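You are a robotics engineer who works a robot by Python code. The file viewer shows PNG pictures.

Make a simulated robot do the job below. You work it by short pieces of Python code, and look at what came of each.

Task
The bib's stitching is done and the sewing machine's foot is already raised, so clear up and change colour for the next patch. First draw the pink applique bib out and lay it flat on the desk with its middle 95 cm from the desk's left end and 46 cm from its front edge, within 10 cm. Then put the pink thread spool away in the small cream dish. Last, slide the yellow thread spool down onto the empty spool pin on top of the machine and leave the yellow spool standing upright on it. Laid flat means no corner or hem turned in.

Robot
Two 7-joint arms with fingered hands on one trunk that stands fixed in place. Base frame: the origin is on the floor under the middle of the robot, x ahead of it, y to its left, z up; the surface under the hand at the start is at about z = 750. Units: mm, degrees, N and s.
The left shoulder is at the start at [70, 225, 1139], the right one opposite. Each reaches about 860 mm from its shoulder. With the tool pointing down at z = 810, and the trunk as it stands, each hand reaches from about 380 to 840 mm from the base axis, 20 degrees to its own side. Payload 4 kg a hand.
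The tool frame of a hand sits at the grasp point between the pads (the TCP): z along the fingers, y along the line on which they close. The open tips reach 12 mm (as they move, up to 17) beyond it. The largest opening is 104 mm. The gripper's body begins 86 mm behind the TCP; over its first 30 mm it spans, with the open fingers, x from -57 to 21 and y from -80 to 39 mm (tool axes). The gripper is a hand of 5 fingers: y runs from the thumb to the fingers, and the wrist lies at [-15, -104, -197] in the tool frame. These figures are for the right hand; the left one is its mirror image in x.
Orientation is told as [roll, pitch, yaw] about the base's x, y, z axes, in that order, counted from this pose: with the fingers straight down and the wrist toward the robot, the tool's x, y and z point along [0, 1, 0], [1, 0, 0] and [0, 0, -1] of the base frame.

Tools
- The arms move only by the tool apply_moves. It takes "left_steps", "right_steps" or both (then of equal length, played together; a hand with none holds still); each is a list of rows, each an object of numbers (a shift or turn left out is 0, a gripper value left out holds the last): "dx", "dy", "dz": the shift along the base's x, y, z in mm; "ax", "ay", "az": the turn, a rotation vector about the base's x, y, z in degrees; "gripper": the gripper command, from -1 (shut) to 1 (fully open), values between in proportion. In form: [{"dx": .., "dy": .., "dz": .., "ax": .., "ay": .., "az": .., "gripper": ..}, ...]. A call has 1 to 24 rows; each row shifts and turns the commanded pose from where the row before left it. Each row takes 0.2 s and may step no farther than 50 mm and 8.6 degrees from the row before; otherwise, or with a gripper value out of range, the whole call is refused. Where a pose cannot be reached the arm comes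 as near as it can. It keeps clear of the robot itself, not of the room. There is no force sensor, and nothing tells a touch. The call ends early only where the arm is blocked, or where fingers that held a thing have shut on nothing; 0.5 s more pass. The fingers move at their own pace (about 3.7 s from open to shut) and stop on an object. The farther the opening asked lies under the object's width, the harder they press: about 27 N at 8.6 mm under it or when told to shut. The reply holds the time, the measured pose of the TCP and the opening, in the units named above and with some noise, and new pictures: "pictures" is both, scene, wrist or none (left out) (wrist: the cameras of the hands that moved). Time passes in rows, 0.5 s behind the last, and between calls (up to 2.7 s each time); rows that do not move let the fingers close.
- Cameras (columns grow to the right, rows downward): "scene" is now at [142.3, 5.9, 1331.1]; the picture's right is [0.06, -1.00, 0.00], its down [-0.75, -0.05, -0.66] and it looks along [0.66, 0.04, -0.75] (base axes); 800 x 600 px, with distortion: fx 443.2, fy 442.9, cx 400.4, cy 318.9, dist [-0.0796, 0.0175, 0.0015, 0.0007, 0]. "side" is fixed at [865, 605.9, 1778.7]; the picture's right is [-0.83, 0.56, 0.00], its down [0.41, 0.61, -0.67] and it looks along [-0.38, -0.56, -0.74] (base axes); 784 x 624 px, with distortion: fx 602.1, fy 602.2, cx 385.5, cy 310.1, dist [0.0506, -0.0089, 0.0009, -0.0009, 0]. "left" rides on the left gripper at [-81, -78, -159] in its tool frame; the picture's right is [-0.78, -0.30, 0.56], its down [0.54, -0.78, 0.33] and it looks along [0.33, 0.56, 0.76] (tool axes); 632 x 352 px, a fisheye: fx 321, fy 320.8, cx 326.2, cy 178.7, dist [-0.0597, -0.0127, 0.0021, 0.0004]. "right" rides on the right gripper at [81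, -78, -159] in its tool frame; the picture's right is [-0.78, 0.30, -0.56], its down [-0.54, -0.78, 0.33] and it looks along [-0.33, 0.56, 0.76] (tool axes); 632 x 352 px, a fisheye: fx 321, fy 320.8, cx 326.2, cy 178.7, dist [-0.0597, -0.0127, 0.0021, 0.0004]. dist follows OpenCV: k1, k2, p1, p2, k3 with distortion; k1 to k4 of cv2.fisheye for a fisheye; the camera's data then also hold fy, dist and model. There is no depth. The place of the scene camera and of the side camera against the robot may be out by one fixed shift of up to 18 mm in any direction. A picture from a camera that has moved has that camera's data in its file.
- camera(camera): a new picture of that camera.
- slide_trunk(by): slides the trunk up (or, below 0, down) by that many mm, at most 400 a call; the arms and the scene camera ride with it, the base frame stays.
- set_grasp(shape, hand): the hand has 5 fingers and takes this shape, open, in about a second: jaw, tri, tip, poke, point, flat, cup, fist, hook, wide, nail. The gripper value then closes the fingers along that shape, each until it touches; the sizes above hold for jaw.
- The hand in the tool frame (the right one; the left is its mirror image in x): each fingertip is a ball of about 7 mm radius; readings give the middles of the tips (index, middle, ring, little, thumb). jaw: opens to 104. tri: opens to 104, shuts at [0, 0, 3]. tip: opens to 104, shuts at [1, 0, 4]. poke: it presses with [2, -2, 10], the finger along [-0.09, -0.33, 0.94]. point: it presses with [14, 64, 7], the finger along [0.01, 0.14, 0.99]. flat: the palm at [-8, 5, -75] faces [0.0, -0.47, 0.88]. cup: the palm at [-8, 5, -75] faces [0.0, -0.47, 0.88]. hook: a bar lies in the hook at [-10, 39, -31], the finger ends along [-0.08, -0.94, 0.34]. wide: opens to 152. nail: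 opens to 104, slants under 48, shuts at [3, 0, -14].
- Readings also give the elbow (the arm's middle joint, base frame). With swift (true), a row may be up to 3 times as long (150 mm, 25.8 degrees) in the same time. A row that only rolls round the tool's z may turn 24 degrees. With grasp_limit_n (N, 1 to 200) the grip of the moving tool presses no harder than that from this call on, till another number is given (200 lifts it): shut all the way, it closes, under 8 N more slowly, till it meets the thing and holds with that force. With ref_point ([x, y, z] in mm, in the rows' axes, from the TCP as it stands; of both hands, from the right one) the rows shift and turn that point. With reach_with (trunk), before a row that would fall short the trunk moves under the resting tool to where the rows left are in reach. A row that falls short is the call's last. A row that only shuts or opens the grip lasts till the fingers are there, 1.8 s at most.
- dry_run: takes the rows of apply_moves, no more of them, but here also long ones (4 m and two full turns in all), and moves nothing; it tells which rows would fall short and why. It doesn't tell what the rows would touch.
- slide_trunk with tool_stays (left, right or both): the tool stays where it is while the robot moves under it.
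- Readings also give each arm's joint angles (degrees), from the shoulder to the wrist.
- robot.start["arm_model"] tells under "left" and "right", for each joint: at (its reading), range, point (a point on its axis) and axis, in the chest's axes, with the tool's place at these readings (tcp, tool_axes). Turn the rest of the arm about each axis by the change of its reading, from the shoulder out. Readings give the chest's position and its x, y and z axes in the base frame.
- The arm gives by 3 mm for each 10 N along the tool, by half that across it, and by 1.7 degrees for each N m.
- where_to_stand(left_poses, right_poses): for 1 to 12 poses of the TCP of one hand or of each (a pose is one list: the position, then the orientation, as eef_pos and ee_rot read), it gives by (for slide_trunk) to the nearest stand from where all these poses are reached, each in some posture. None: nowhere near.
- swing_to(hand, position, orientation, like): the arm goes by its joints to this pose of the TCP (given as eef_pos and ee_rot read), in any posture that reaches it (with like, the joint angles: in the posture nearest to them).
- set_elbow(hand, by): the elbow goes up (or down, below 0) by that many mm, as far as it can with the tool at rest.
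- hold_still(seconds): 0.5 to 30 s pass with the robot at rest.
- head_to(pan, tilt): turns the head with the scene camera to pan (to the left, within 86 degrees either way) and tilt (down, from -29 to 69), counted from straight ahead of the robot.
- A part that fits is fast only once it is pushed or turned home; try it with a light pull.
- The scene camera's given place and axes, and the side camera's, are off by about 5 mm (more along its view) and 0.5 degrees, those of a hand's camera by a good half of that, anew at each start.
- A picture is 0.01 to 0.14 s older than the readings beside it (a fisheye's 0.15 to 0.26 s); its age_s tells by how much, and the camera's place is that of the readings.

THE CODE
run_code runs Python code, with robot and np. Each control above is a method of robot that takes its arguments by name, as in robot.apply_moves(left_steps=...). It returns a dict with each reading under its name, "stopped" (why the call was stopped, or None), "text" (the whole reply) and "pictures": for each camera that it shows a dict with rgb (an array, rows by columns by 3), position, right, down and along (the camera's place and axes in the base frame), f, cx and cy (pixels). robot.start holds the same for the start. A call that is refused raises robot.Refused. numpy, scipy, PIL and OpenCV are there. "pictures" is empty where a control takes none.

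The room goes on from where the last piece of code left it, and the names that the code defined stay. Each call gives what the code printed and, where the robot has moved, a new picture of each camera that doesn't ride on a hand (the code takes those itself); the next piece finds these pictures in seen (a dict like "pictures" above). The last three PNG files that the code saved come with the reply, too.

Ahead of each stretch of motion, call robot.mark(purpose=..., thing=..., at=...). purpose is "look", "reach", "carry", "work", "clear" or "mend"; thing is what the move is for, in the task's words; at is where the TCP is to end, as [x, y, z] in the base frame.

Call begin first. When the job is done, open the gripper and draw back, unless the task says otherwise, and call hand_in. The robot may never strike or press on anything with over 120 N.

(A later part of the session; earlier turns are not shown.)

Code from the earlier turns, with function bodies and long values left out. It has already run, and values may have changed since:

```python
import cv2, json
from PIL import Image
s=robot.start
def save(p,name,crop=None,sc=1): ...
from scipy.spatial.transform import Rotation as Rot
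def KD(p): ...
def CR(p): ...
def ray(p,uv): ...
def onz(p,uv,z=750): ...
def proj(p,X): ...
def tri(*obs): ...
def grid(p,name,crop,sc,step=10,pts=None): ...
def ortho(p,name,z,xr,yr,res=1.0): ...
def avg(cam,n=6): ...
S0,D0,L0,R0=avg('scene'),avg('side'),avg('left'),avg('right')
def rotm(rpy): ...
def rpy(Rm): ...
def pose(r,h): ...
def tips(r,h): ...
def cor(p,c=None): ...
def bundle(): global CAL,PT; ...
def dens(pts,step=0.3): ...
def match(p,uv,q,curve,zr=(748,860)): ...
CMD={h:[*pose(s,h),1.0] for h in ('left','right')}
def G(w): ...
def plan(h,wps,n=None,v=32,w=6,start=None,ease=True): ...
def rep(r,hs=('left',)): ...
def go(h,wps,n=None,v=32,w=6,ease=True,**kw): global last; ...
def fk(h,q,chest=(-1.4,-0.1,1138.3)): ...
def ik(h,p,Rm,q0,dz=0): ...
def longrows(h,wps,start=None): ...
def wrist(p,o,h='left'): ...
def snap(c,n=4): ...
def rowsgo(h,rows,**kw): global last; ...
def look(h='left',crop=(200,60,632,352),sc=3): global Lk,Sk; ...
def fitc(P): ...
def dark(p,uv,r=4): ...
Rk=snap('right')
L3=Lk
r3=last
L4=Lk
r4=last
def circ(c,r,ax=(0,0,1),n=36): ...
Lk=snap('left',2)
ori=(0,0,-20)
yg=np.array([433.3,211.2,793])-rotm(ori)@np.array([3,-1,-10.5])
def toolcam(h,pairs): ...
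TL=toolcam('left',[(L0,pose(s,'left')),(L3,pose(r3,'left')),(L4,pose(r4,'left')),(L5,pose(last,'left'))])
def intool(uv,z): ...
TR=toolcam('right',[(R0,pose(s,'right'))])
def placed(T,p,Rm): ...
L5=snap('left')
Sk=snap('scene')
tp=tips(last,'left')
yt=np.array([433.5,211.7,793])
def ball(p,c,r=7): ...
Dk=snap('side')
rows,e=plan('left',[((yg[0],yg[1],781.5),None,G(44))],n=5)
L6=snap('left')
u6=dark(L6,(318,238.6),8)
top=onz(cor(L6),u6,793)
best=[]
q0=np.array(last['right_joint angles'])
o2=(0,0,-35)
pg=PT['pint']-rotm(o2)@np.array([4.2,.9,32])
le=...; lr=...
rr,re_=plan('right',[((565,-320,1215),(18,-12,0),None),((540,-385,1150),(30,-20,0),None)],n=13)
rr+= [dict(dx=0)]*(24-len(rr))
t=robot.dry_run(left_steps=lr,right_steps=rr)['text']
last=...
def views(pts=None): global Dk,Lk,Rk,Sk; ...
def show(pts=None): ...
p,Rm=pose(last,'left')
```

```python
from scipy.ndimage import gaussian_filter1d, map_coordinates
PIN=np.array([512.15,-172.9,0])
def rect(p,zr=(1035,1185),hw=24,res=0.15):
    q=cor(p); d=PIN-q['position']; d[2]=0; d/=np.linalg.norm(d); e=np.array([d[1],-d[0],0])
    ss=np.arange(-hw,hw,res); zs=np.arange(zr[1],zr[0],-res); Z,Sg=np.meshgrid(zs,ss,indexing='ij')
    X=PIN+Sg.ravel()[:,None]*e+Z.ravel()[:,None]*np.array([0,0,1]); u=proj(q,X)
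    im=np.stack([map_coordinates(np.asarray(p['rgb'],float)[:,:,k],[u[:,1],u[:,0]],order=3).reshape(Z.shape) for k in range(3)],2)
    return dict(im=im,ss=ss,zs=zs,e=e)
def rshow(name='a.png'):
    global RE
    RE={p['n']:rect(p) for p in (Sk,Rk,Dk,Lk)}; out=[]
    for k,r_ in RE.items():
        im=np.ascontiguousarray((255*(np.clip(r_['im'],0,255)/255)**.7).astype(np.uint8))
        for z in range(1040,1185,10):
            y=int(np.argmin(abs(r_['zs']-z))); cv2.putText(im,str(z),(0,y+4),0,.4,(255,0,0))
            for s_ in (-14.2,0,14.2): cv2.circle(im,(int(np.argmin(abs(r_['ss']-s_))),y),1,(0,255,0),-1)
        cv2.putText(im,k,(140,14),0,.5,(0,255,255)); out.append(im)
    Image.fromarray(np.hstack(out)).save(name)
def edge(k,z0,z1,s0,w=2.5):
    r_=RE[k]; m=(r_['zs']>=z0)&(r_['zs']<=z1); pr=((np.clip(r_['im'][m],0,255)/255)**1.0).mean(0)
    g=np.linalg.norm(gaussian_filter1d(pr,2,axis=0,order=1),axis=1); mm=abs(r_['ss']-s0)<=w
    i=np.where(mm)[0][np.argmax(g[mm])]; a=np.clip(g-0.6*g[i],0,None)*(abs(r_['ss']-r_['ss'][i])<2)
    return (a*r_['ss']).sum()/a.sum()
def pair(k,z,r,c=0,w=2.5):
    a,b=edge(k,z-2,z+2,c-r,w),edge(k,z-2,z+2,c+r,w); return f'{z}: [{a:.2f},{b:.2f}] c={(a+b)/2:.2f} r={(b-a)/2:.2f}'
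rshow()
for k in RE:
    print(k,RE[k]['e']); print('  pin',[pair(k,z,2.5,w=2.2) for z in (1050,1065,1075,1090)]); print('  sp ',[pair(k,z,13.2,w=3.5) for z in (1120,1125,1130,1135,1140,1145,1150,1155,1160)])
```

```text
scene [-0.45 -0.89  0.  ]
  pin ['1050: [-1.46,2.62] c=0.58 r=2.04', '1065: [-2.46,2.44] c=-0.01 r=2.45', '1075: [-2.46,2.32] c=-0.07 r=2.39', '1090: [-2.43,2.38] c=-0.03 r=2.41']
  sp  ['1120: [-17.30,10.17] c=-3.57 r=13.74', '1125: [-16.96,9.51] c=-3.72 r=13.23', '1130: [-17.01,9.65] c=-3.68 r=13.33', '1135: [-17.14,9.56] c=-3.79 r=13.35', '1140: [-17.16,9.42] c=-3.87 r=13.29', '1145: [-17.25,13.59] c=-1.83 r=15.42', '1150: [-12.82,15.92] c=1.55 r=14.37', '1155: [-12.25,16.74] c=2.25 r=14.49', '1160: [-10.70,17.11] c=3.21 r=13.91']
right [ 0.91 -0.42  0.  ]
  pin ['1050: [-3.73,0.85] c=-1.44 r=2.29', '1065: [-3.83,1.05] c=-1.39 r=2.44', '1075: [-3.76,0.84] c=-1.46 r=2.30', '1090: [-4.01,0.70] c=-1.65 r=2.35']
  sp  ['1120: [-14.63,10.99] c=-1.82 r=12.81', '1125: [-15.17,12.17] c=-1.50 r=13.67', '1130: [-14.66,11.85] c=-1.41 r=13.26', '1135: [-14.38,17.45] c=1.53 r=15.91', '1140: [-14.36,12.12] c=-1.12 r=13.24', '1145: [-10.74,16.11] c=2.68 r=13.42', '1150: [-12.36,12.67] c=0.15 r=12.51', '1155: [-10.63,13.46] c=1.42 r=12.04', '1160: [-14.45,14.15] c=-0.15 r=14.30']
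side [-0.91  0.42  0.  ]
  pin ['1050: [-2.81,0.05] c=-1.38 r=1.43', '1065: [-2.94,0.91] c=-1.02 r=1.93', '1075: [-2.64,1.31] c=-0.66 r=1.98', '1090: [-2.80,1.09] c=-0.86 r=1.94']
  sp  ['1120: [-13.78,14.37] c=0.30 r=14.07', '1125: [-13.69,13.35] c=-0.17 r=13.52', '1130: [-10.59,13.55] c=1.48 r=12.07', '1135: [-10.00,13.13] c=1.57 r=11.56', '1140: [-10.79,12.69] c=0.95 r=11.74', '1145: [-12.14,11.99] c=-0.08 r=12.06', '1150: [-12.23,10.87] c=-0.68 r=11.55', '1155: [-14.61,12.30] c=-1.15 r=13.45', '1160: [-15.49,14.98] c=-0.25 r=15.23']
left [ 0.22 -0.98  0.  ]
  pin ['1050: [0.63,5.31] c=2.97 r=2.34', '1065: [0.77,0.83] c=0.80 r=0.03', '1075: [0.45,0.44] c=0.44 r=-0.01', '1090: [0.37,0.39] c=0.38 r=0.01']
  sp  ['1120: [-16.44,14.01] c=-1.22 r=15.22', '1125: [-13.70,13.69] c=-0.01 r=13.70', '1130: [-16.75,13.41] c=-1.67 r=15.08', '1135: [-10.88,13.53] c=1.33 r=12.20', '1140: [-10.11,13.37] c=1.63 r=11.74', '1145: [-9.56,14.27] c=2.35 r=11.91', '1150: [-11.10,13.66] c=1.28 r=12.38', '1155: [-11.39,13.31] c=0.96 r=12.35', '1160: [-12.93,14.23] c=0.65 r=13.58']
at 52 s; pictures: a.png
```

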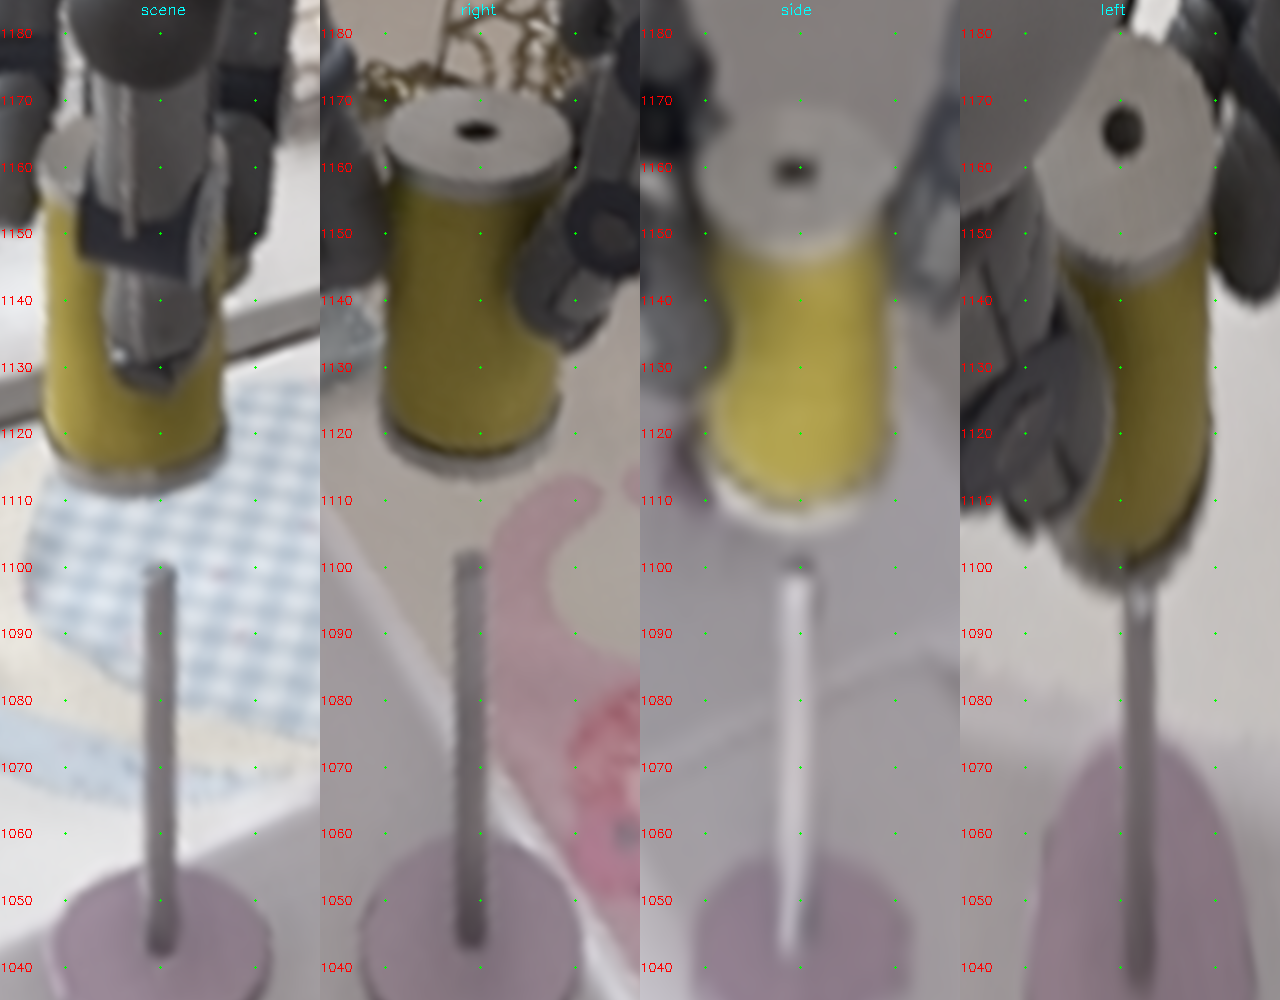

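```python
p=CMD['left'][0]+np.array([-1.55-1.0,-3.25,-16]); Rn=Rot.from_rotvec([0,-1.8,0],degrees=True).as_matrix()@CMD['left'][1]
rows,e=plan('left',[(p,Rn,None)],n=4)
r=rowsgo('left',rows+[dict(dx=0)]*2)
def meas(zs=(1104,1109,1114,1119,1124),zp=(1060,1070,1080)):
    global Lk,Sk,Rk,Dk
    Lk,Sk,Rk,Dk=snap('left',6),snap('scene',6),snap('right',6),snap('side',4)
    rshow()
    print('hole in left cam',dark(Lk,(313,237),8))
    for k,c in (('scene',0),('right',-1.5)):
        print(k,RE[k]['e']); print('  pin',[pair(k,z,2.5,c,w=2.2) for z in zp]); print('  sp ',[pair(k,z,13.2,c,w=2.5) for z in zs])
print('hole before',dark(Lk,(313,237),8))
meas()
```

```text
stopped None clock 53.1 chest [0.8, -0.4, 1178.3]
left [506.6, -181.0, 1134.8] [0.9, -1.3, -34.9] w 20.4 q [106.2, -1.8, -81.9, 82.2, 74.7, -75.9, 52.4] elbow [384.7, 193.3, 1272.6] 
  cmd [ 506.43 -179.02 1134.  ] [  1.03  -1.47 -35.01] tips [[-5.9, 14.8, 3.2], [12.0, 16.7, 3.5], [26.6, 11.7, -0.4], [42.8, 13.7, -12.1], [-1.7, -18.5, 3.2]]
hole before [312.82 237.53]
hole in left cam [313.18 237.84]
scene [-0.45 -0.89  0.  ]
  pin ['1060: [-2.24,2.58] c=0.17 r=2.41', '1070: [-2.26,2.49] c=0.12 r=2.37', '1080: [-2.38,2.48] c=0.05 r=2.43']
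  sp  ['1104: [-11.99,15.68] c=1.84 r=13.83', '1109: [-11.33,15.54] c=2.11 r=13.43', '1114: [-11.24,15.49] c=2.12 r=13.37', '1119: [-11.36,15.68] c=2.16 r=13.52', '1124: [-11.58,15.80] c=2.11 r=13.69']
right [ 0.91 -0.42  0.  ]
  pin ['1060: [-3.82,1.13] c=-1.35 r=2.47', '1070: [-3.84,0.97] c=-1.43 r=2.40', '1080: [-3.92,0.80] c=-1.56 r=2.36']
  sp  ['1104: [-17.19,10.91] c=-3.14 r=14.05', '1109: [-16.69,12.21] c=-2.24 r=14.45', '1114: [-16.77,14.06] c=-1.35 r=15.42', '1119: [-16.73,10.57] c=-3.08 r=13.65', '1124: [-16.38,11.52] c=-2.43 r=13.95']
at 53 s; pictures: scene, side, a.png
```

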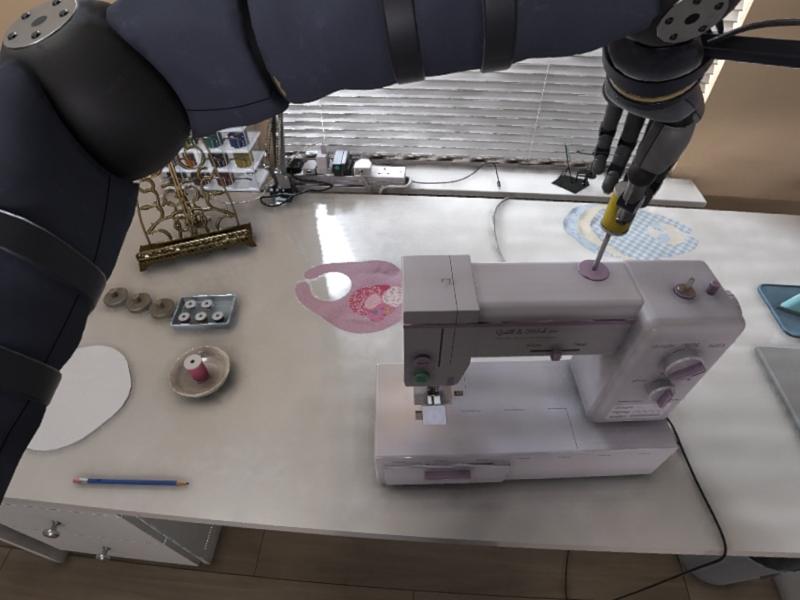

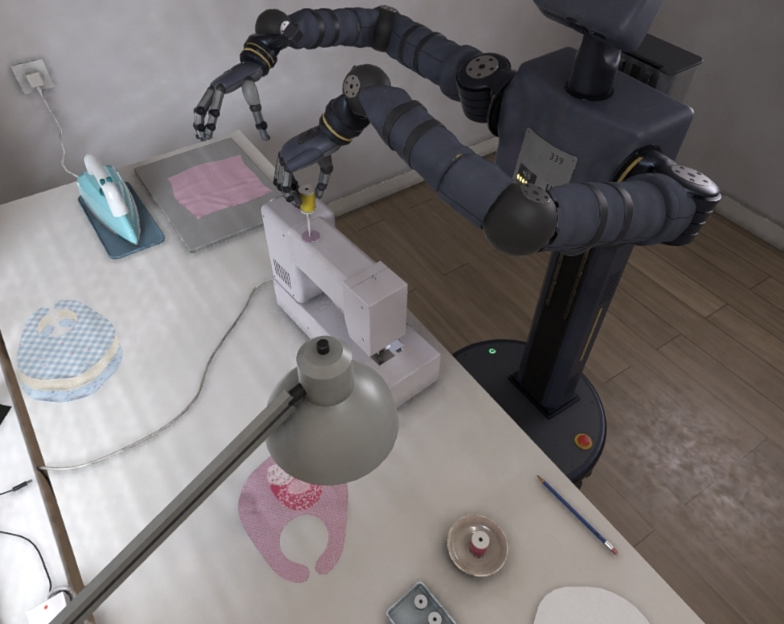

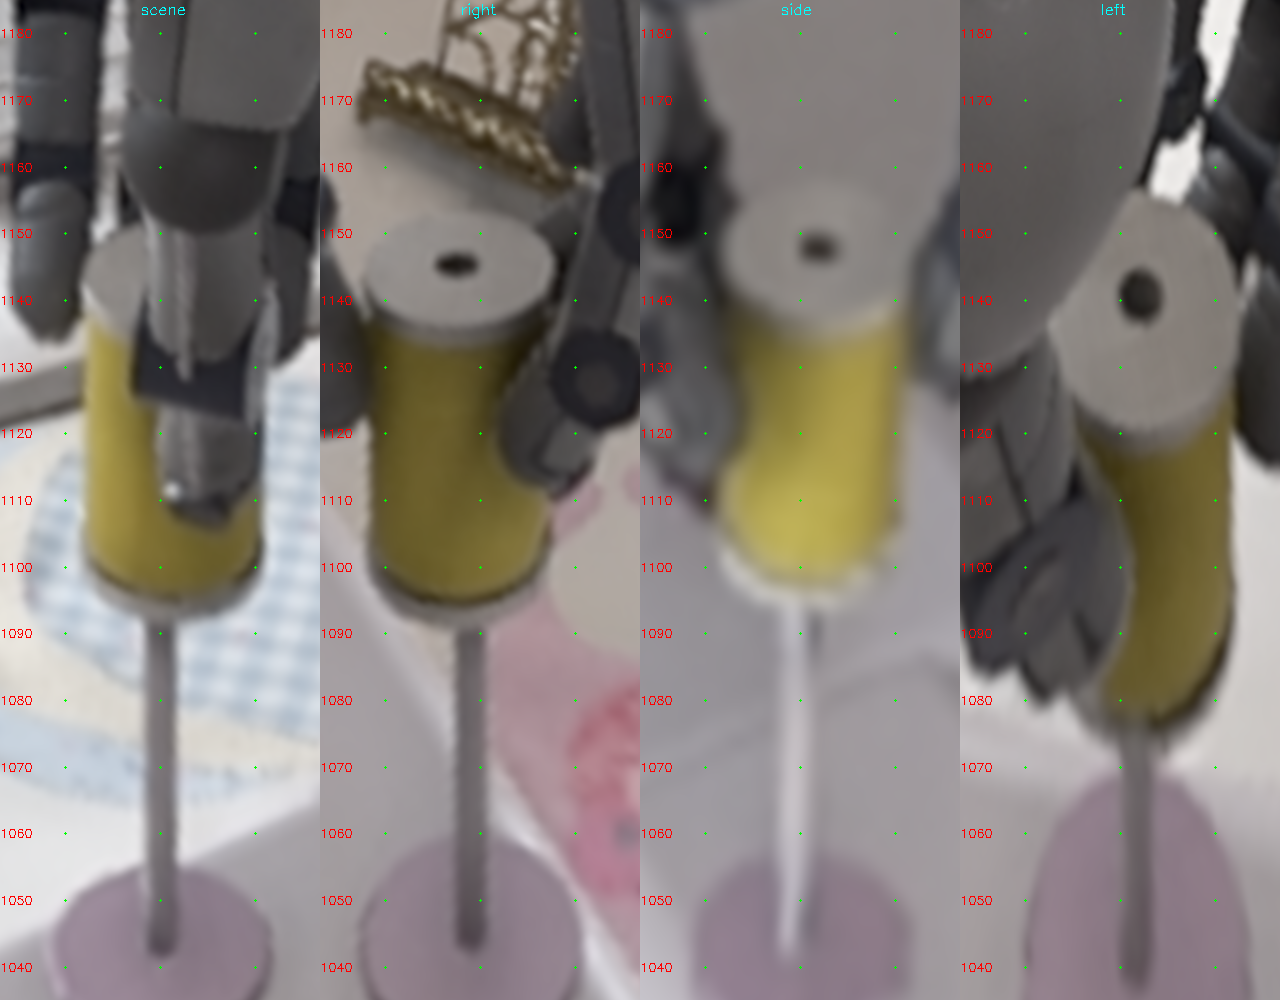

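```python
r=rowsgo('left',[dict(dx=1.05,dy=.55),dict(dx=1.05,dy=.55),dict(dx=0),dict(dx=0)])
meas()
```

```text
stopped None clock 54.2 chest [0.8, -0.4, 1178.3]
left [508.1, -179.7, 1134.7] [0.9, -1.3, -34.9] w 20.1 q [106.2, -1.6, -81.8, 82.1, 74.8, -75.9, 52.1] elbow [386.5, 197.1, 1275.3] 
  cmd [ 508.53 -177.92 1134.  ] [  1.03  -1.47 -35.01] tips [[-6.3, 14.2, 2.8], [12.0, 16.7, 3.5], [26.6, 11.7, -0.4], [42.8, 13.7, -12.1], [-0.6, -18.9, 2.9]]
hole in left cam [314.12 238.94]
scene [-0.45 -0.89  0.  ]
  pin ['1060: [-2.30,2.52] c=0.11 r=2.41', '1070: [-2.25,2.43] c=0.09 r=2.34', '1080: [-2.55,2.41] c=-0.07 r=2.48']
  sp  ['1104: [-14.09,13.46] c=-0.31 r=13.77', '1109: [-13.42,13.27] c=-0.07 r=13.34', '1114: [-13.10,13.22] c=0.06 r=13.16', '1119: [-13.16,13.31] c=0.07 r=13.24', '1124: [-13.75,13.56] c=-0.10 r=13.66']
right [ 0.91 -0.42  0.  ]
  pin ['1060: [-3.90,1.03] c=-1.44 r=2.46', '1070: [-3.89,0.92] c=-1.49 r=2.41', '1080: [-3.99,0.72] c=-1.64 r=2.35']
  sp  ['1104: [-15.58,11.36] c=-2.11 r=13.47', '1109: [-15.42,12.35] c=-1.53 r=13.89', '1114: [-15.57,15.26] c=-0.15 r=15.42', '1119: [-15.75,10.97] c=-2.39 r=13.36', '1124: [-15.44,13.12] c=-1.16 r=14.28']
at 54 s; pictures: scene, side, a.png
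```

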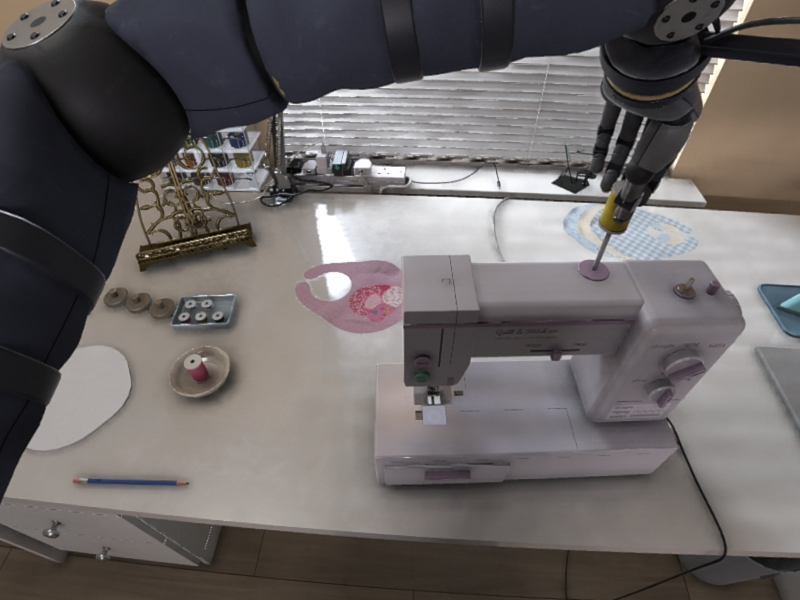

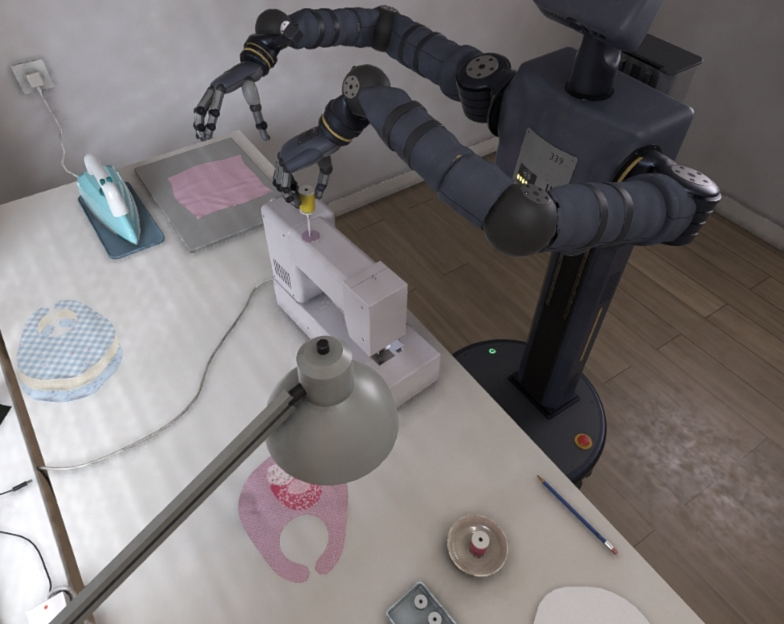

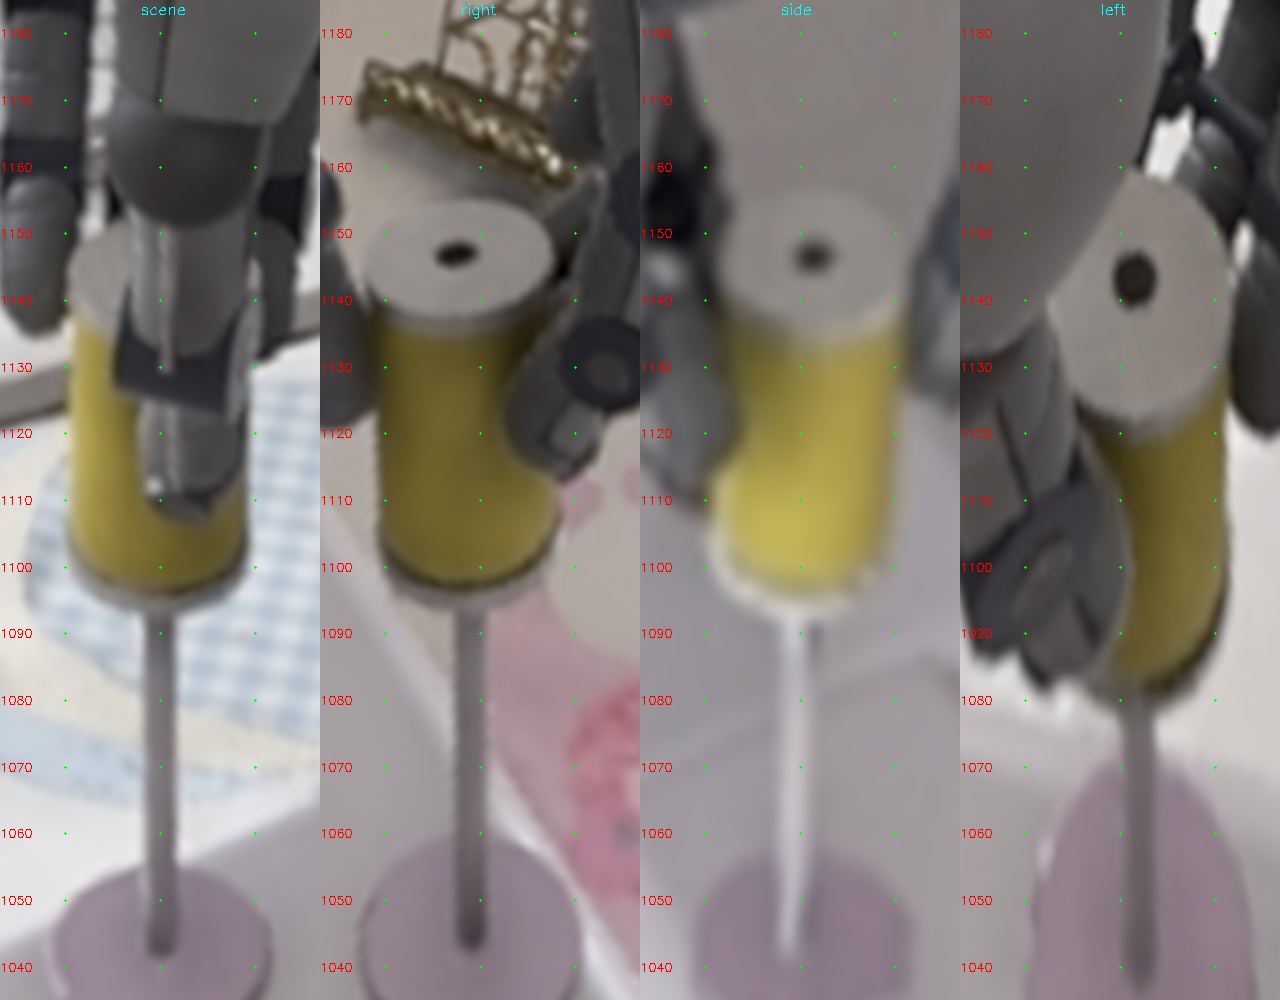

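```python
robot.mark(purpose='work',thing='yellow thread spool onto the spool pin',at=[509.5,-178,1075])
r=rowsgo('left',[dict(dx=.25,dy=-.05,dz=-1.5)]+[dict(dz=-2)]*5+[dict(dx=0)])
meas(zs=(1093,1098,1103,1108,1113),zp=(1060,1066,1072))
```

```text
stopped None clock 55.8 chest [-1.1, -0.7, 1178.9]
left [508.4, -180.1, 1130.1] [0.9, -1.6, -34.9] w 19.9 q [105.5, -1.6, -82.2, 82.3, 73.8, -75.2, 52.4] elbow [392.6, 198.3, 1272.0] 
  cmd [ 508.78 -177.97 1122.5 ] [  1.03  -1.47 -35.01] tips [[-6.3, 14.2, 2.8], [12.5, 17.2, 3.0], [26.6, 11.7, -0.4], [42.8, 13.7, -12.1], [0.1, -18.1, 3.0]]
hole in left cam [311.16 238.29]
scene [-0.45 -0.89  0.  ]
  pin ['1060: [-2.17,2.49] c=0.16 r=2.33', '1066: [-2.24,2.51] c=0.13 r=2.37', '1072: [-2.21,2.39] c=0.09 r=2.30']
  sp  ['1093: [-12.82,10.08] c=-1.37 r=11.45', '1098: [-14.16,11.82] c=-1.17 r=12.99', '1103: [-15.20,12.20] c=-1.50 r=13.70', '1108: [-14.64,11.91] c=-1.37 r=13.27', '1113: [-14.34,11.99] c=-1.18 r=13.16']
right [ 0.9  -0.43  0.  ]
  pin ['1060: [-4.85,0.45] c=-2.20 r=2.65', '1066: [-4.78,0.06] c=-2.36 r=2.42', '1072: [-4.78,-0.20] c=-2.49 r=2.29']
  sp  ['1093: [-13.51,9.24] c=-2.13 r=11.38', '1098: [-14.69,11.98] c=-1.35 r=13.33', '1103: [-15.00,12.68] c=-1.16 r=13.84', '1108: [-14.79,9.87] c=-2.46 r=12.33', '1113: [-15.17,10.78] c=-2.20 r=12.97']
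at 56 s; pictures: scene, side, a.png
```

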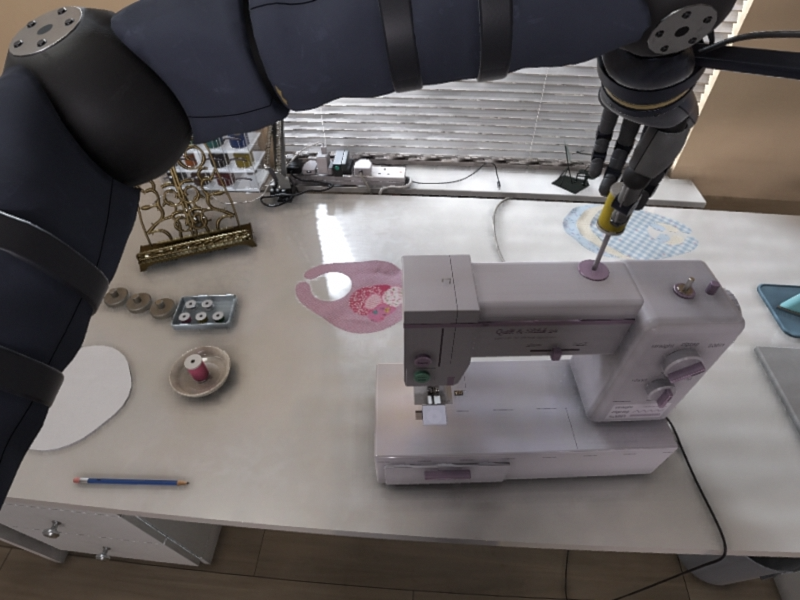

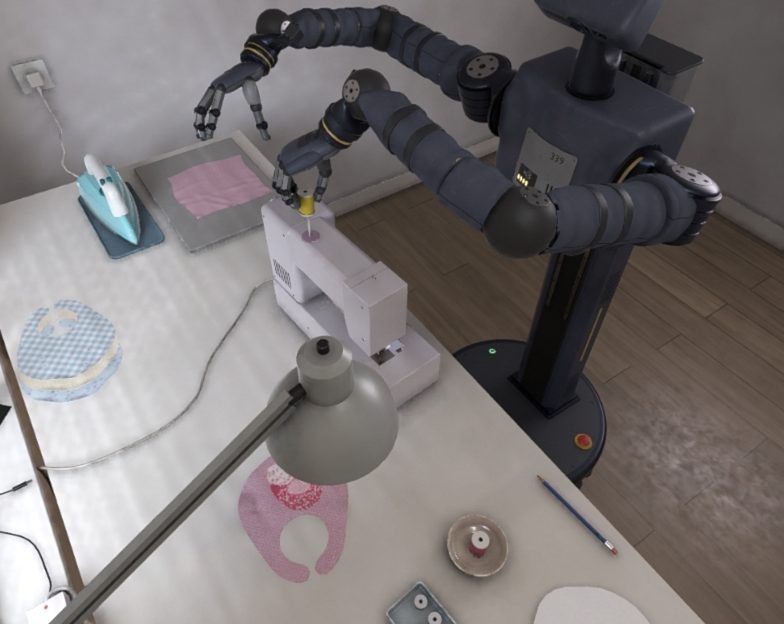

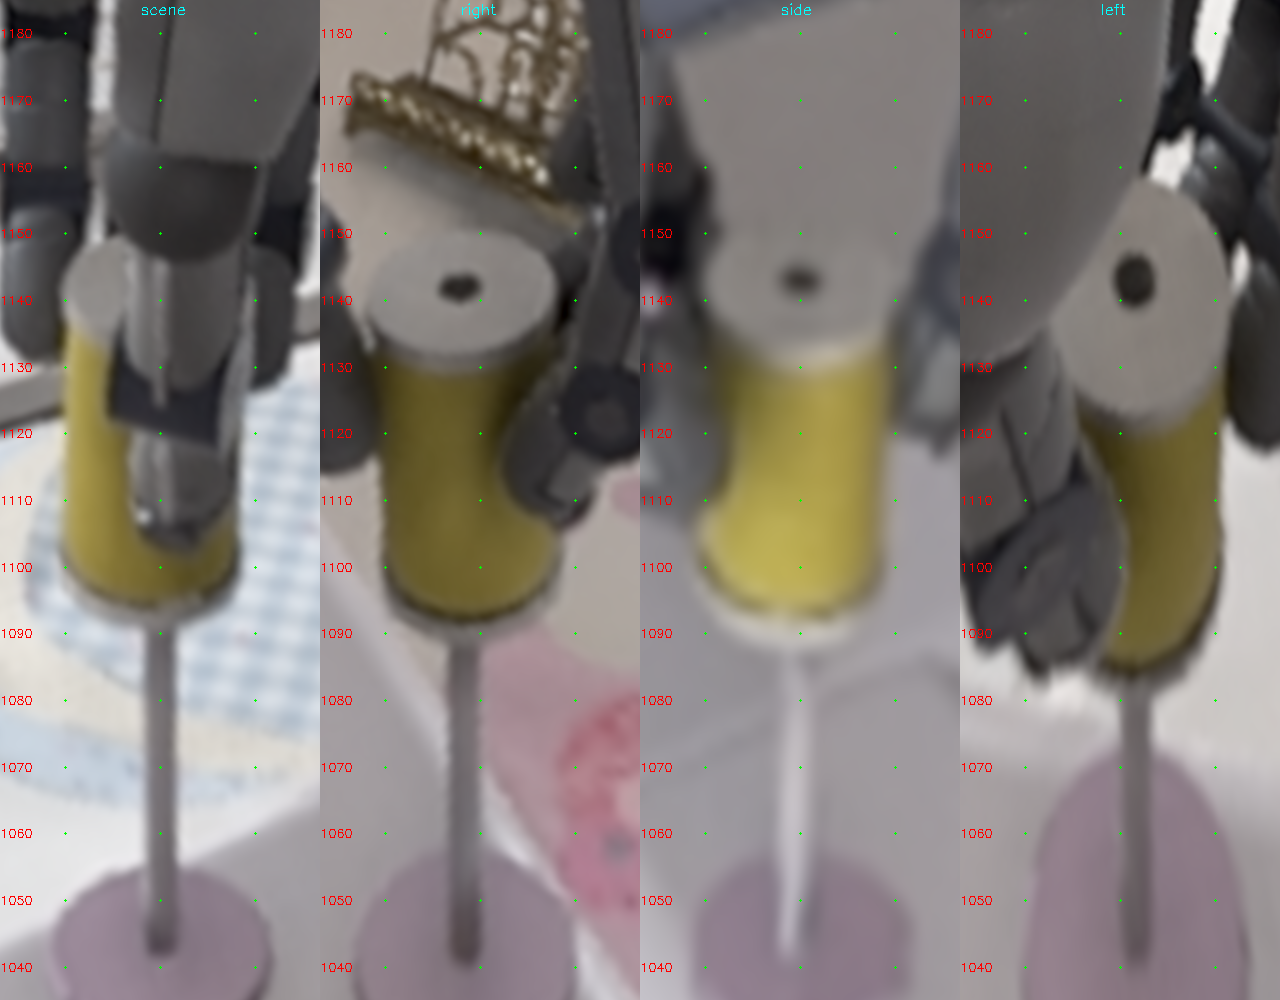

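```python
robot.mark(purpose='mend',thing='yellow thread spool onto the spool pin',at=[507,-178.5,1128])
r=rowsgo('left',[dict(dz=3),dict(dz=2.3),dict(dx=-.65,dy=-.2),dict(dx=-.65,dy=-.2),dict(dx=-.6,dy=-.2),dict(dx=0),dict(dx=0)])
meas(zs=(1098,1103,1108,1113),zp=(1060,1070,1080))
```

```text
stopped None clock 57.5 chest [0.1, 0.2, 1179.7]
left [507.7, -178.5, 1131.3] [1.0, -1.5, -35.1] w 20.1 q [105.6, -1.4, -82.0, 82.7, 74.1, -75.7, 52.5] elbow [387.2, 194.4, 1269.5] 
  cmd [ 506.88 -178.57 1127.8 ] [  1.03  -1.47 -35.01] tips [[-6.3, 14.2, 2.8], [12.5, 17.2, 3.0], [26.6, 11.7, -0.4], [42.8, 13.7, -12.1], [0.1, -18.1, 3.0]]
hole in left cam [311.04 238.68]
scene [-0.45 -0.89  0.  ]
  pin ['1060: [-2.35,2.46] c=0.05 r=2.40', '1070: [-2.36,2.36] c=0.00 r=2.36', '1080: [-2.53,2.34] c=-0.10 r=2.44']
  sp  ['1098: [-14.77,11.85] c=-1.46 r=13.31', '1103: [-15.39,12.04] c=-1.68 r=13.72', '1108: [-14.79,11.67] c=-1.56 r=13.23', '1113: [-14.61,11.86] c=-1.37 r=13.23']
right [ 0.9  -0.43  0.  ]
  pin ['1060: [-4.88,0.34] c=-2.27 r=2.61', '1070: [-4.85,-0.08] c=-2.46 r=2.38', '1080: [-5.14,-0.32] c=-2.73 r=2.41']
  sp  ['1098: [-16.27,10.35] c=-2.96 r=13.31', '1103: [-16.43,11.16] c=-2.63 r=13.79', '1108: [-16.35,14.20] c=-1.08 r=15.27', '1113: [-16.52,9.03] c=-3.74 r=12.78']
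at 58 s; pictures: scene, side, a.png
```

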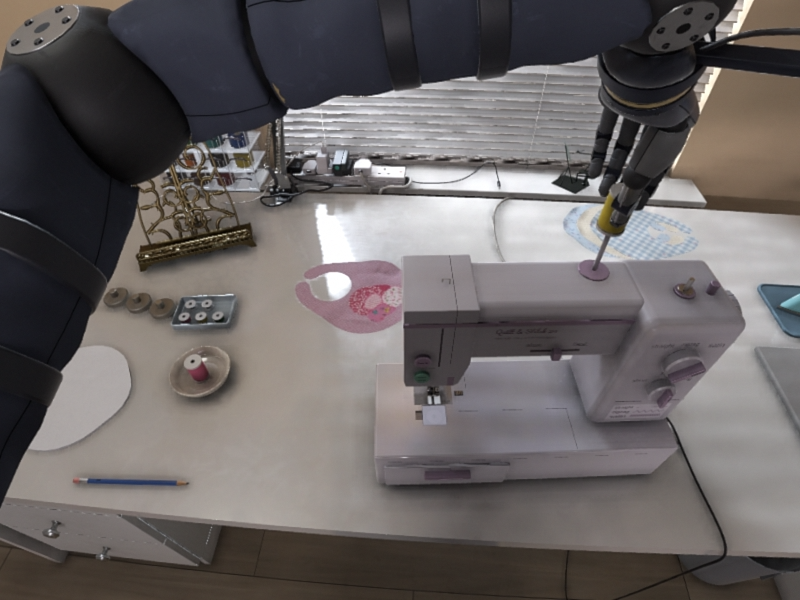

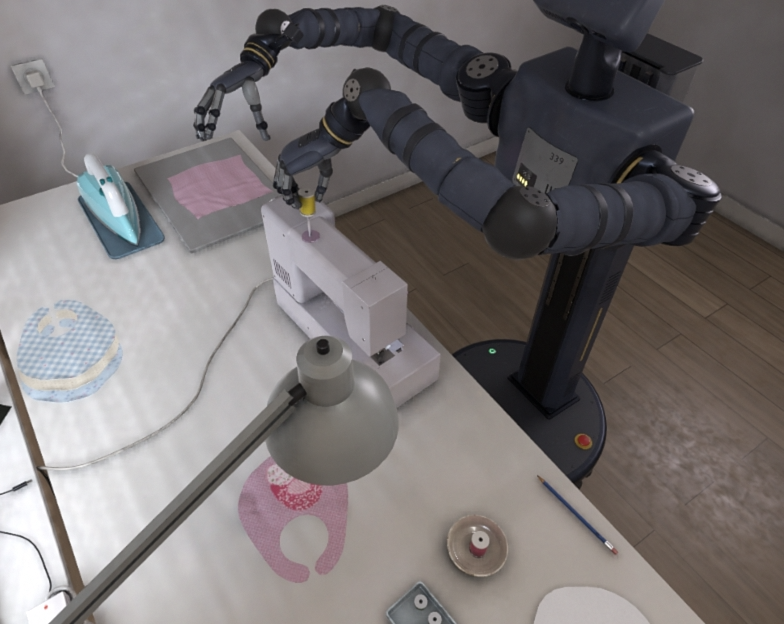

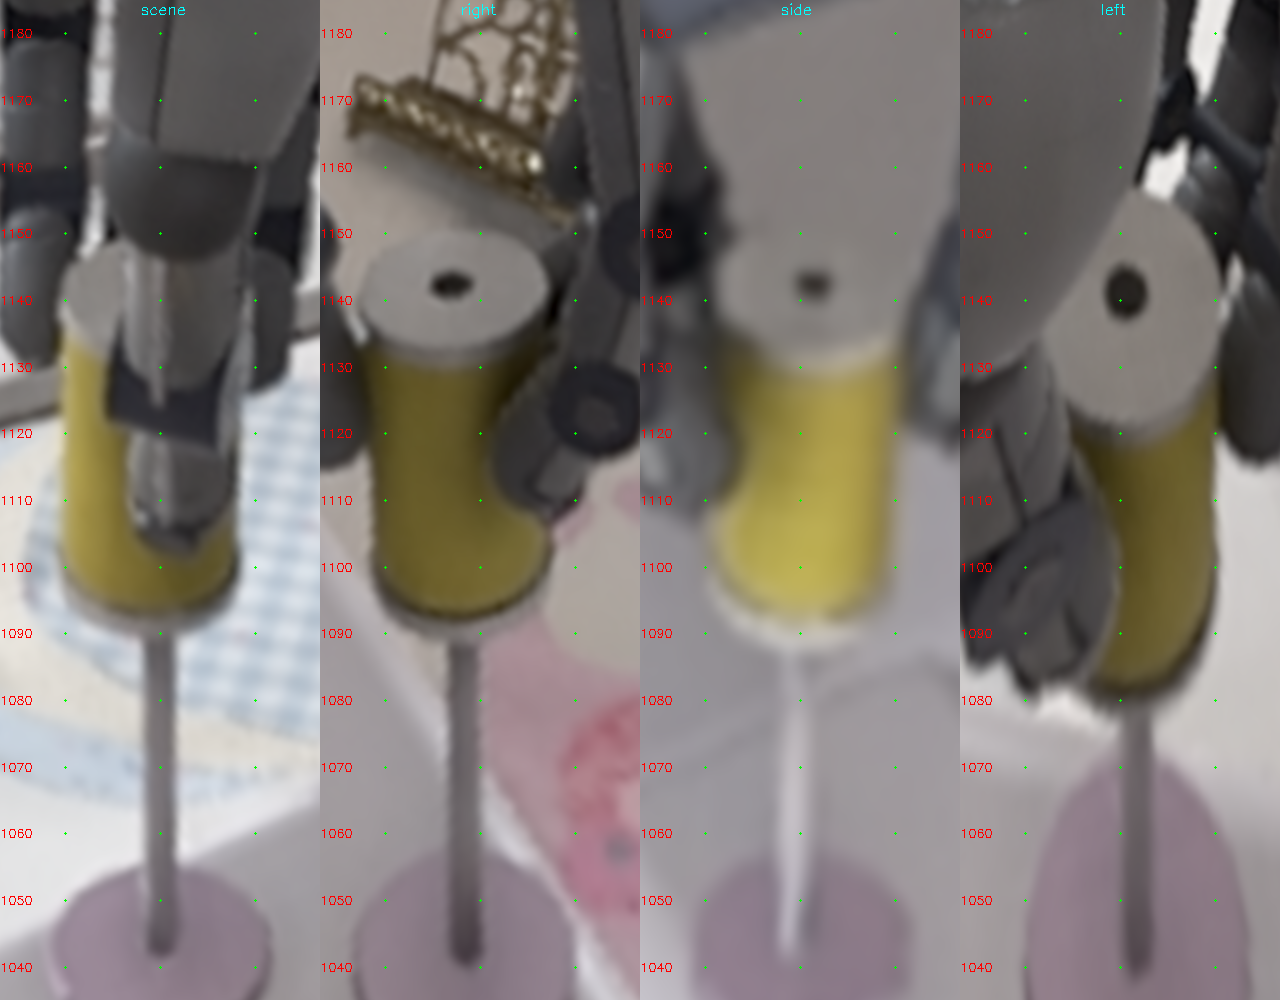

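```python
r=rowsgo('left',[dict(dx=-.35,dy=-.42)]*3+[dict(dx=0),dict(dx=0)])
meas(zs=(1098,1103,1108,1113),zp=(1060,1070,1080))
```

```text
stopped None clock 58.6 chest [0.2, 0.2, 1179.7]
left [508.0, -179.4, 1130.1] [1.0, -1.5, -35.1] w 20.8 q [105.6, -1.6, -82.0, 82.6, 74.0, -75.8, 52.6] elbow [387.0, 193.7, 1272.6] 
  cmd [ 505.83 -179.83 1127.8 ] [  1.03  -1.47 -35.01] tips [[-6.3, 14.2, 2.8], [11.4, 18.3, 3.6], [26.6, 11.7, -0.4], [42.8, 13.7, -12.1], [0.1, -18.1, 3.0]]
hole in left cam [311.4  237.14]
scene [-0.45 -0.89  0.  ]
  pin ['1060: [-2.26,2.53] c=0.14 r=2.40', '1070: [-2.20,2.46] c=0.13 r=2.33', '1080: [-2.50,2.45] c=-0.02 r=2.48']
  sp  ['1098: [-14.70,12.37] c=-1.17 r=13.53', '1103: [-14.96,12.48] c=-1.24 r=13.72', '1108: [-13.96,12.56] c=-0.70 r=13.26', '1113: [-13.38,13.05] c=-0.17 r=13.21']
right [ 0.9  -0.43  0.  ]
  pin ['1060: [-4.81,0.41] c=-2.20 r=2.61', '1070: [-4.79,0.01] c=-2.39 r=2.40', '1080: [-5.03,-0.22] c=-2.62 r=2.40']
  sp  ['1098: [-16.41,10.27] c=-3.07 r=13.34', '1103: [-16.67,11.23] c=-2.72 r=13.95', '1108: [-16.44,15.28] c=-0.58 r=15.86', '1113: [-16.58,10.22] c=-3.18 r=13.40']
at 59 s; pictures: scene, side, a.png
```

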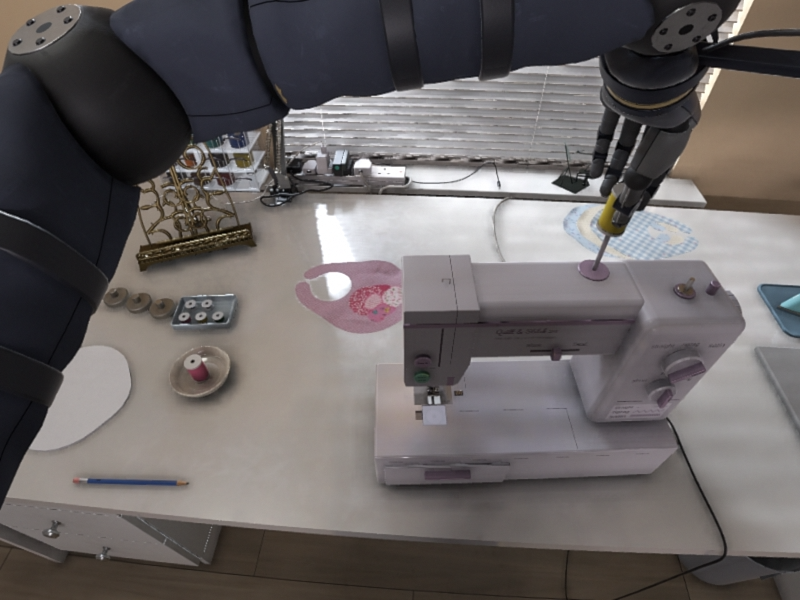

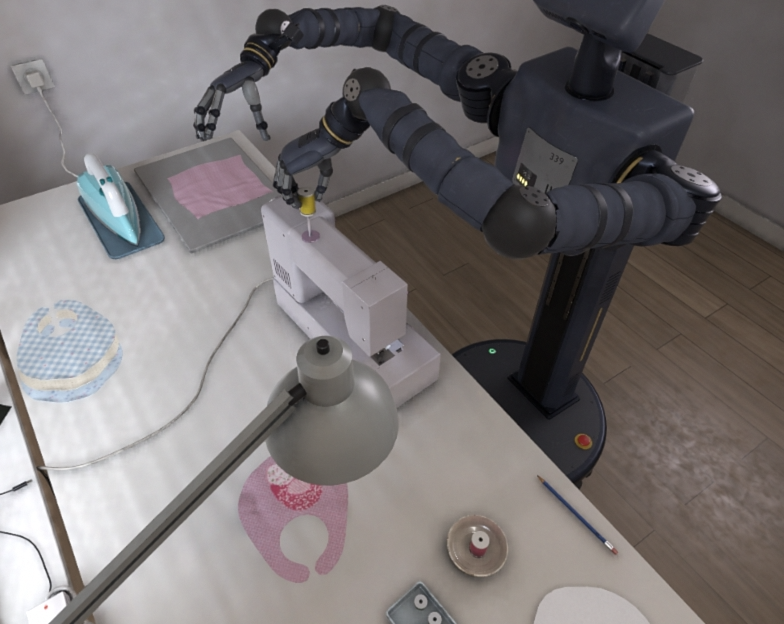

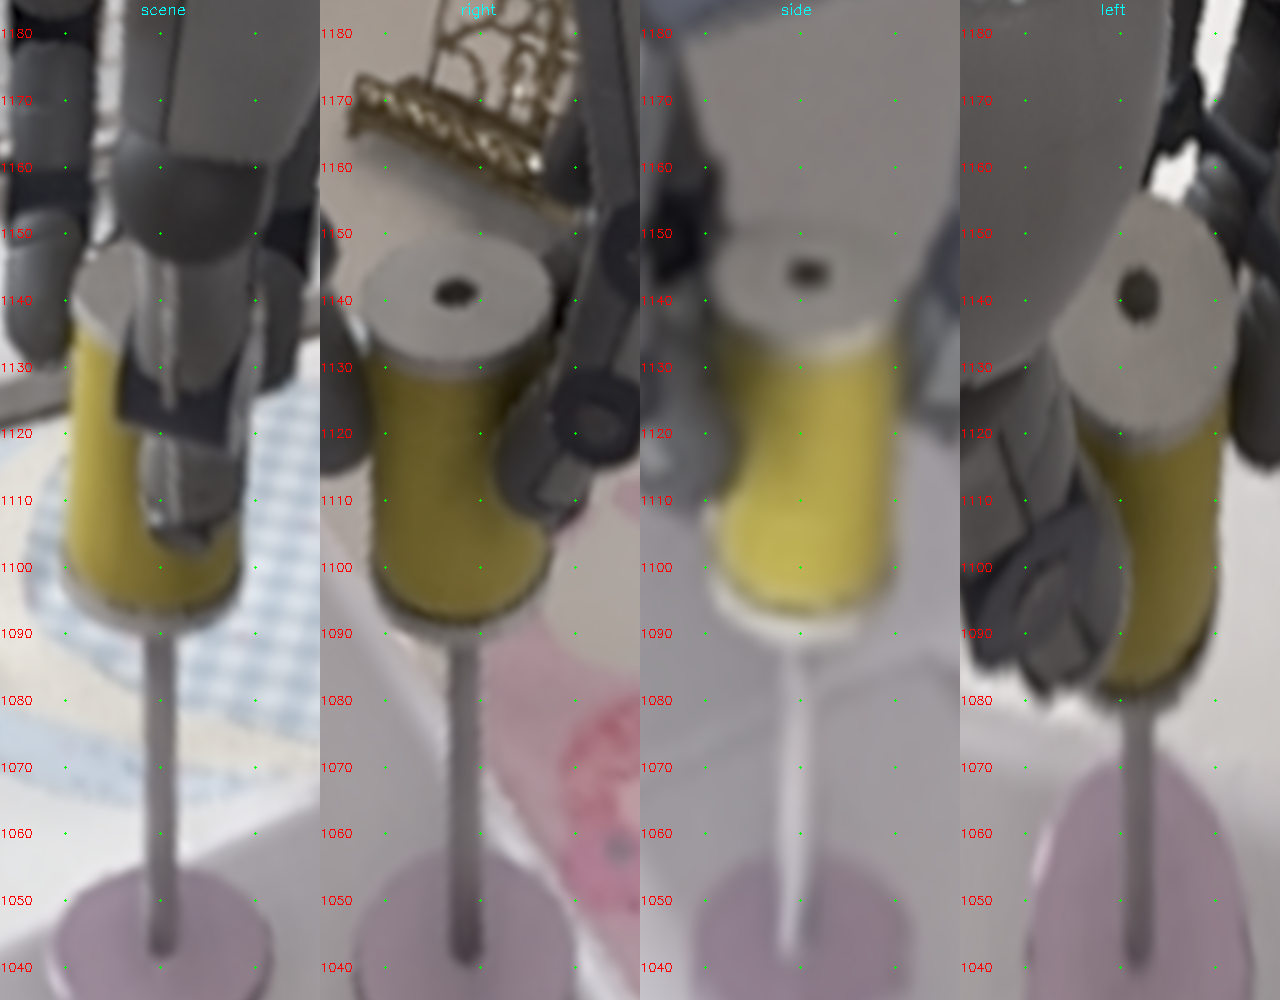

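```python
r=rowsgo('left',[dict(dz=1.7),dict(dz=1.6),dict(dx=0),dict(dx=0)])
meas(zs=(1100,1104,1109,1114,1119),zp=(1060,1070,1080))
def hole(k):
    r_=RE[k]; g=r_['im'].mean(2); m=(r_['zs'][:,None]>1125+CMD['left'][0][2]-1122)&(r_['zs'][:,None]<1142+CMD['left'][0][2]-1122)&(abs(r_['ss'][None]+(2.5 if k=='right' else 0))<7)
    bg=np.median(g[m]); a=np.clip((bg-g)-0.4*(bg-g[m].min()),0,None)*m
    return (a*r_['ss'][None]).sum()/a.sum(),(a*r_['zs'][:,None]).sum()/a.sum()
print(hole('right'),hole('side'),[edge('scene',z-2,z+2,-13).round(2) for z in (1110,1120,1130)])
```

```text
stopped None clock 59.5 chest [0.3, 0.1, 1179.7]
left [506.3, -180.1, 1133.0] [0.9, -1.4, -35.1] w 20.3 q [105.8, -1.7, -81.8, 82.4, 74.3, -76.0, 52.5] elbow [386.9, 197.5, 1275.0] 
  cmd [ 505.83 -179.83 1131.1 ] [  1.03  -1.47 -35.01] tips [[-6.3, 14.2, 2.8], [11.4, 18.3, 3.6], [26.6, 11.7, -0.4], [42.8, 13.7, -12.1], [0.1, -18.1, 3.0]]
hole in left cam [310.78 237.87]
scene [-0.45 -0.89  0.  ]
  pin ['1060: [-2.24,2.52] c=0.14 r=2.38', '1070: [-2.15,2.46] c=0.16 r=2.31', '1080: [-2.46,2.45] c=-0.01 r=2.45']
  sp  ['1100: [-12.34,15.09] c=1.38 r=13.71', '1104: [-12.18,14.99] c=1.40 r=13.58', '1109: [-11.82,14.84] c=1.51 r=13.33', '1114: [-11.80,14.54] c=1.37 r=13.17', '1119: [-12.15,14.45] c=1.15 r=13.30']
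right [ 0.91 -0.43  0.  ]
  pin ['1060: [-4.91,0.07] c=-2.42 r=2.49', '1070: [-4.89,-0.19] c=-2.54 r=2.35', '1080: [-5.12,-0.43] c=-2.77 r=2.34']
  sp  ['1100: [-18.10,9.56] c=-4.27 r=13.83', '1104: [-17.89,10.19] c=-3.85 r=14.04', '1109: [-17.62,14.18] c=-1.72 r=15.90', '1114: [-17.67,8.81] c=-4.43 r=13.24', '1119: [-13.89,13.17] c=-0.36 r=13.53']
(np.float64(-3.2754228848487226), np.float64(1141.9634029605415)) (np.float64(1.1812704460055408), np.float64(1144.7481588921069)) [np.float64(-11.82), np.float64(-12.2), np.float64(-12.59)]
at 60 s; pictures: scene, side, a.png
```

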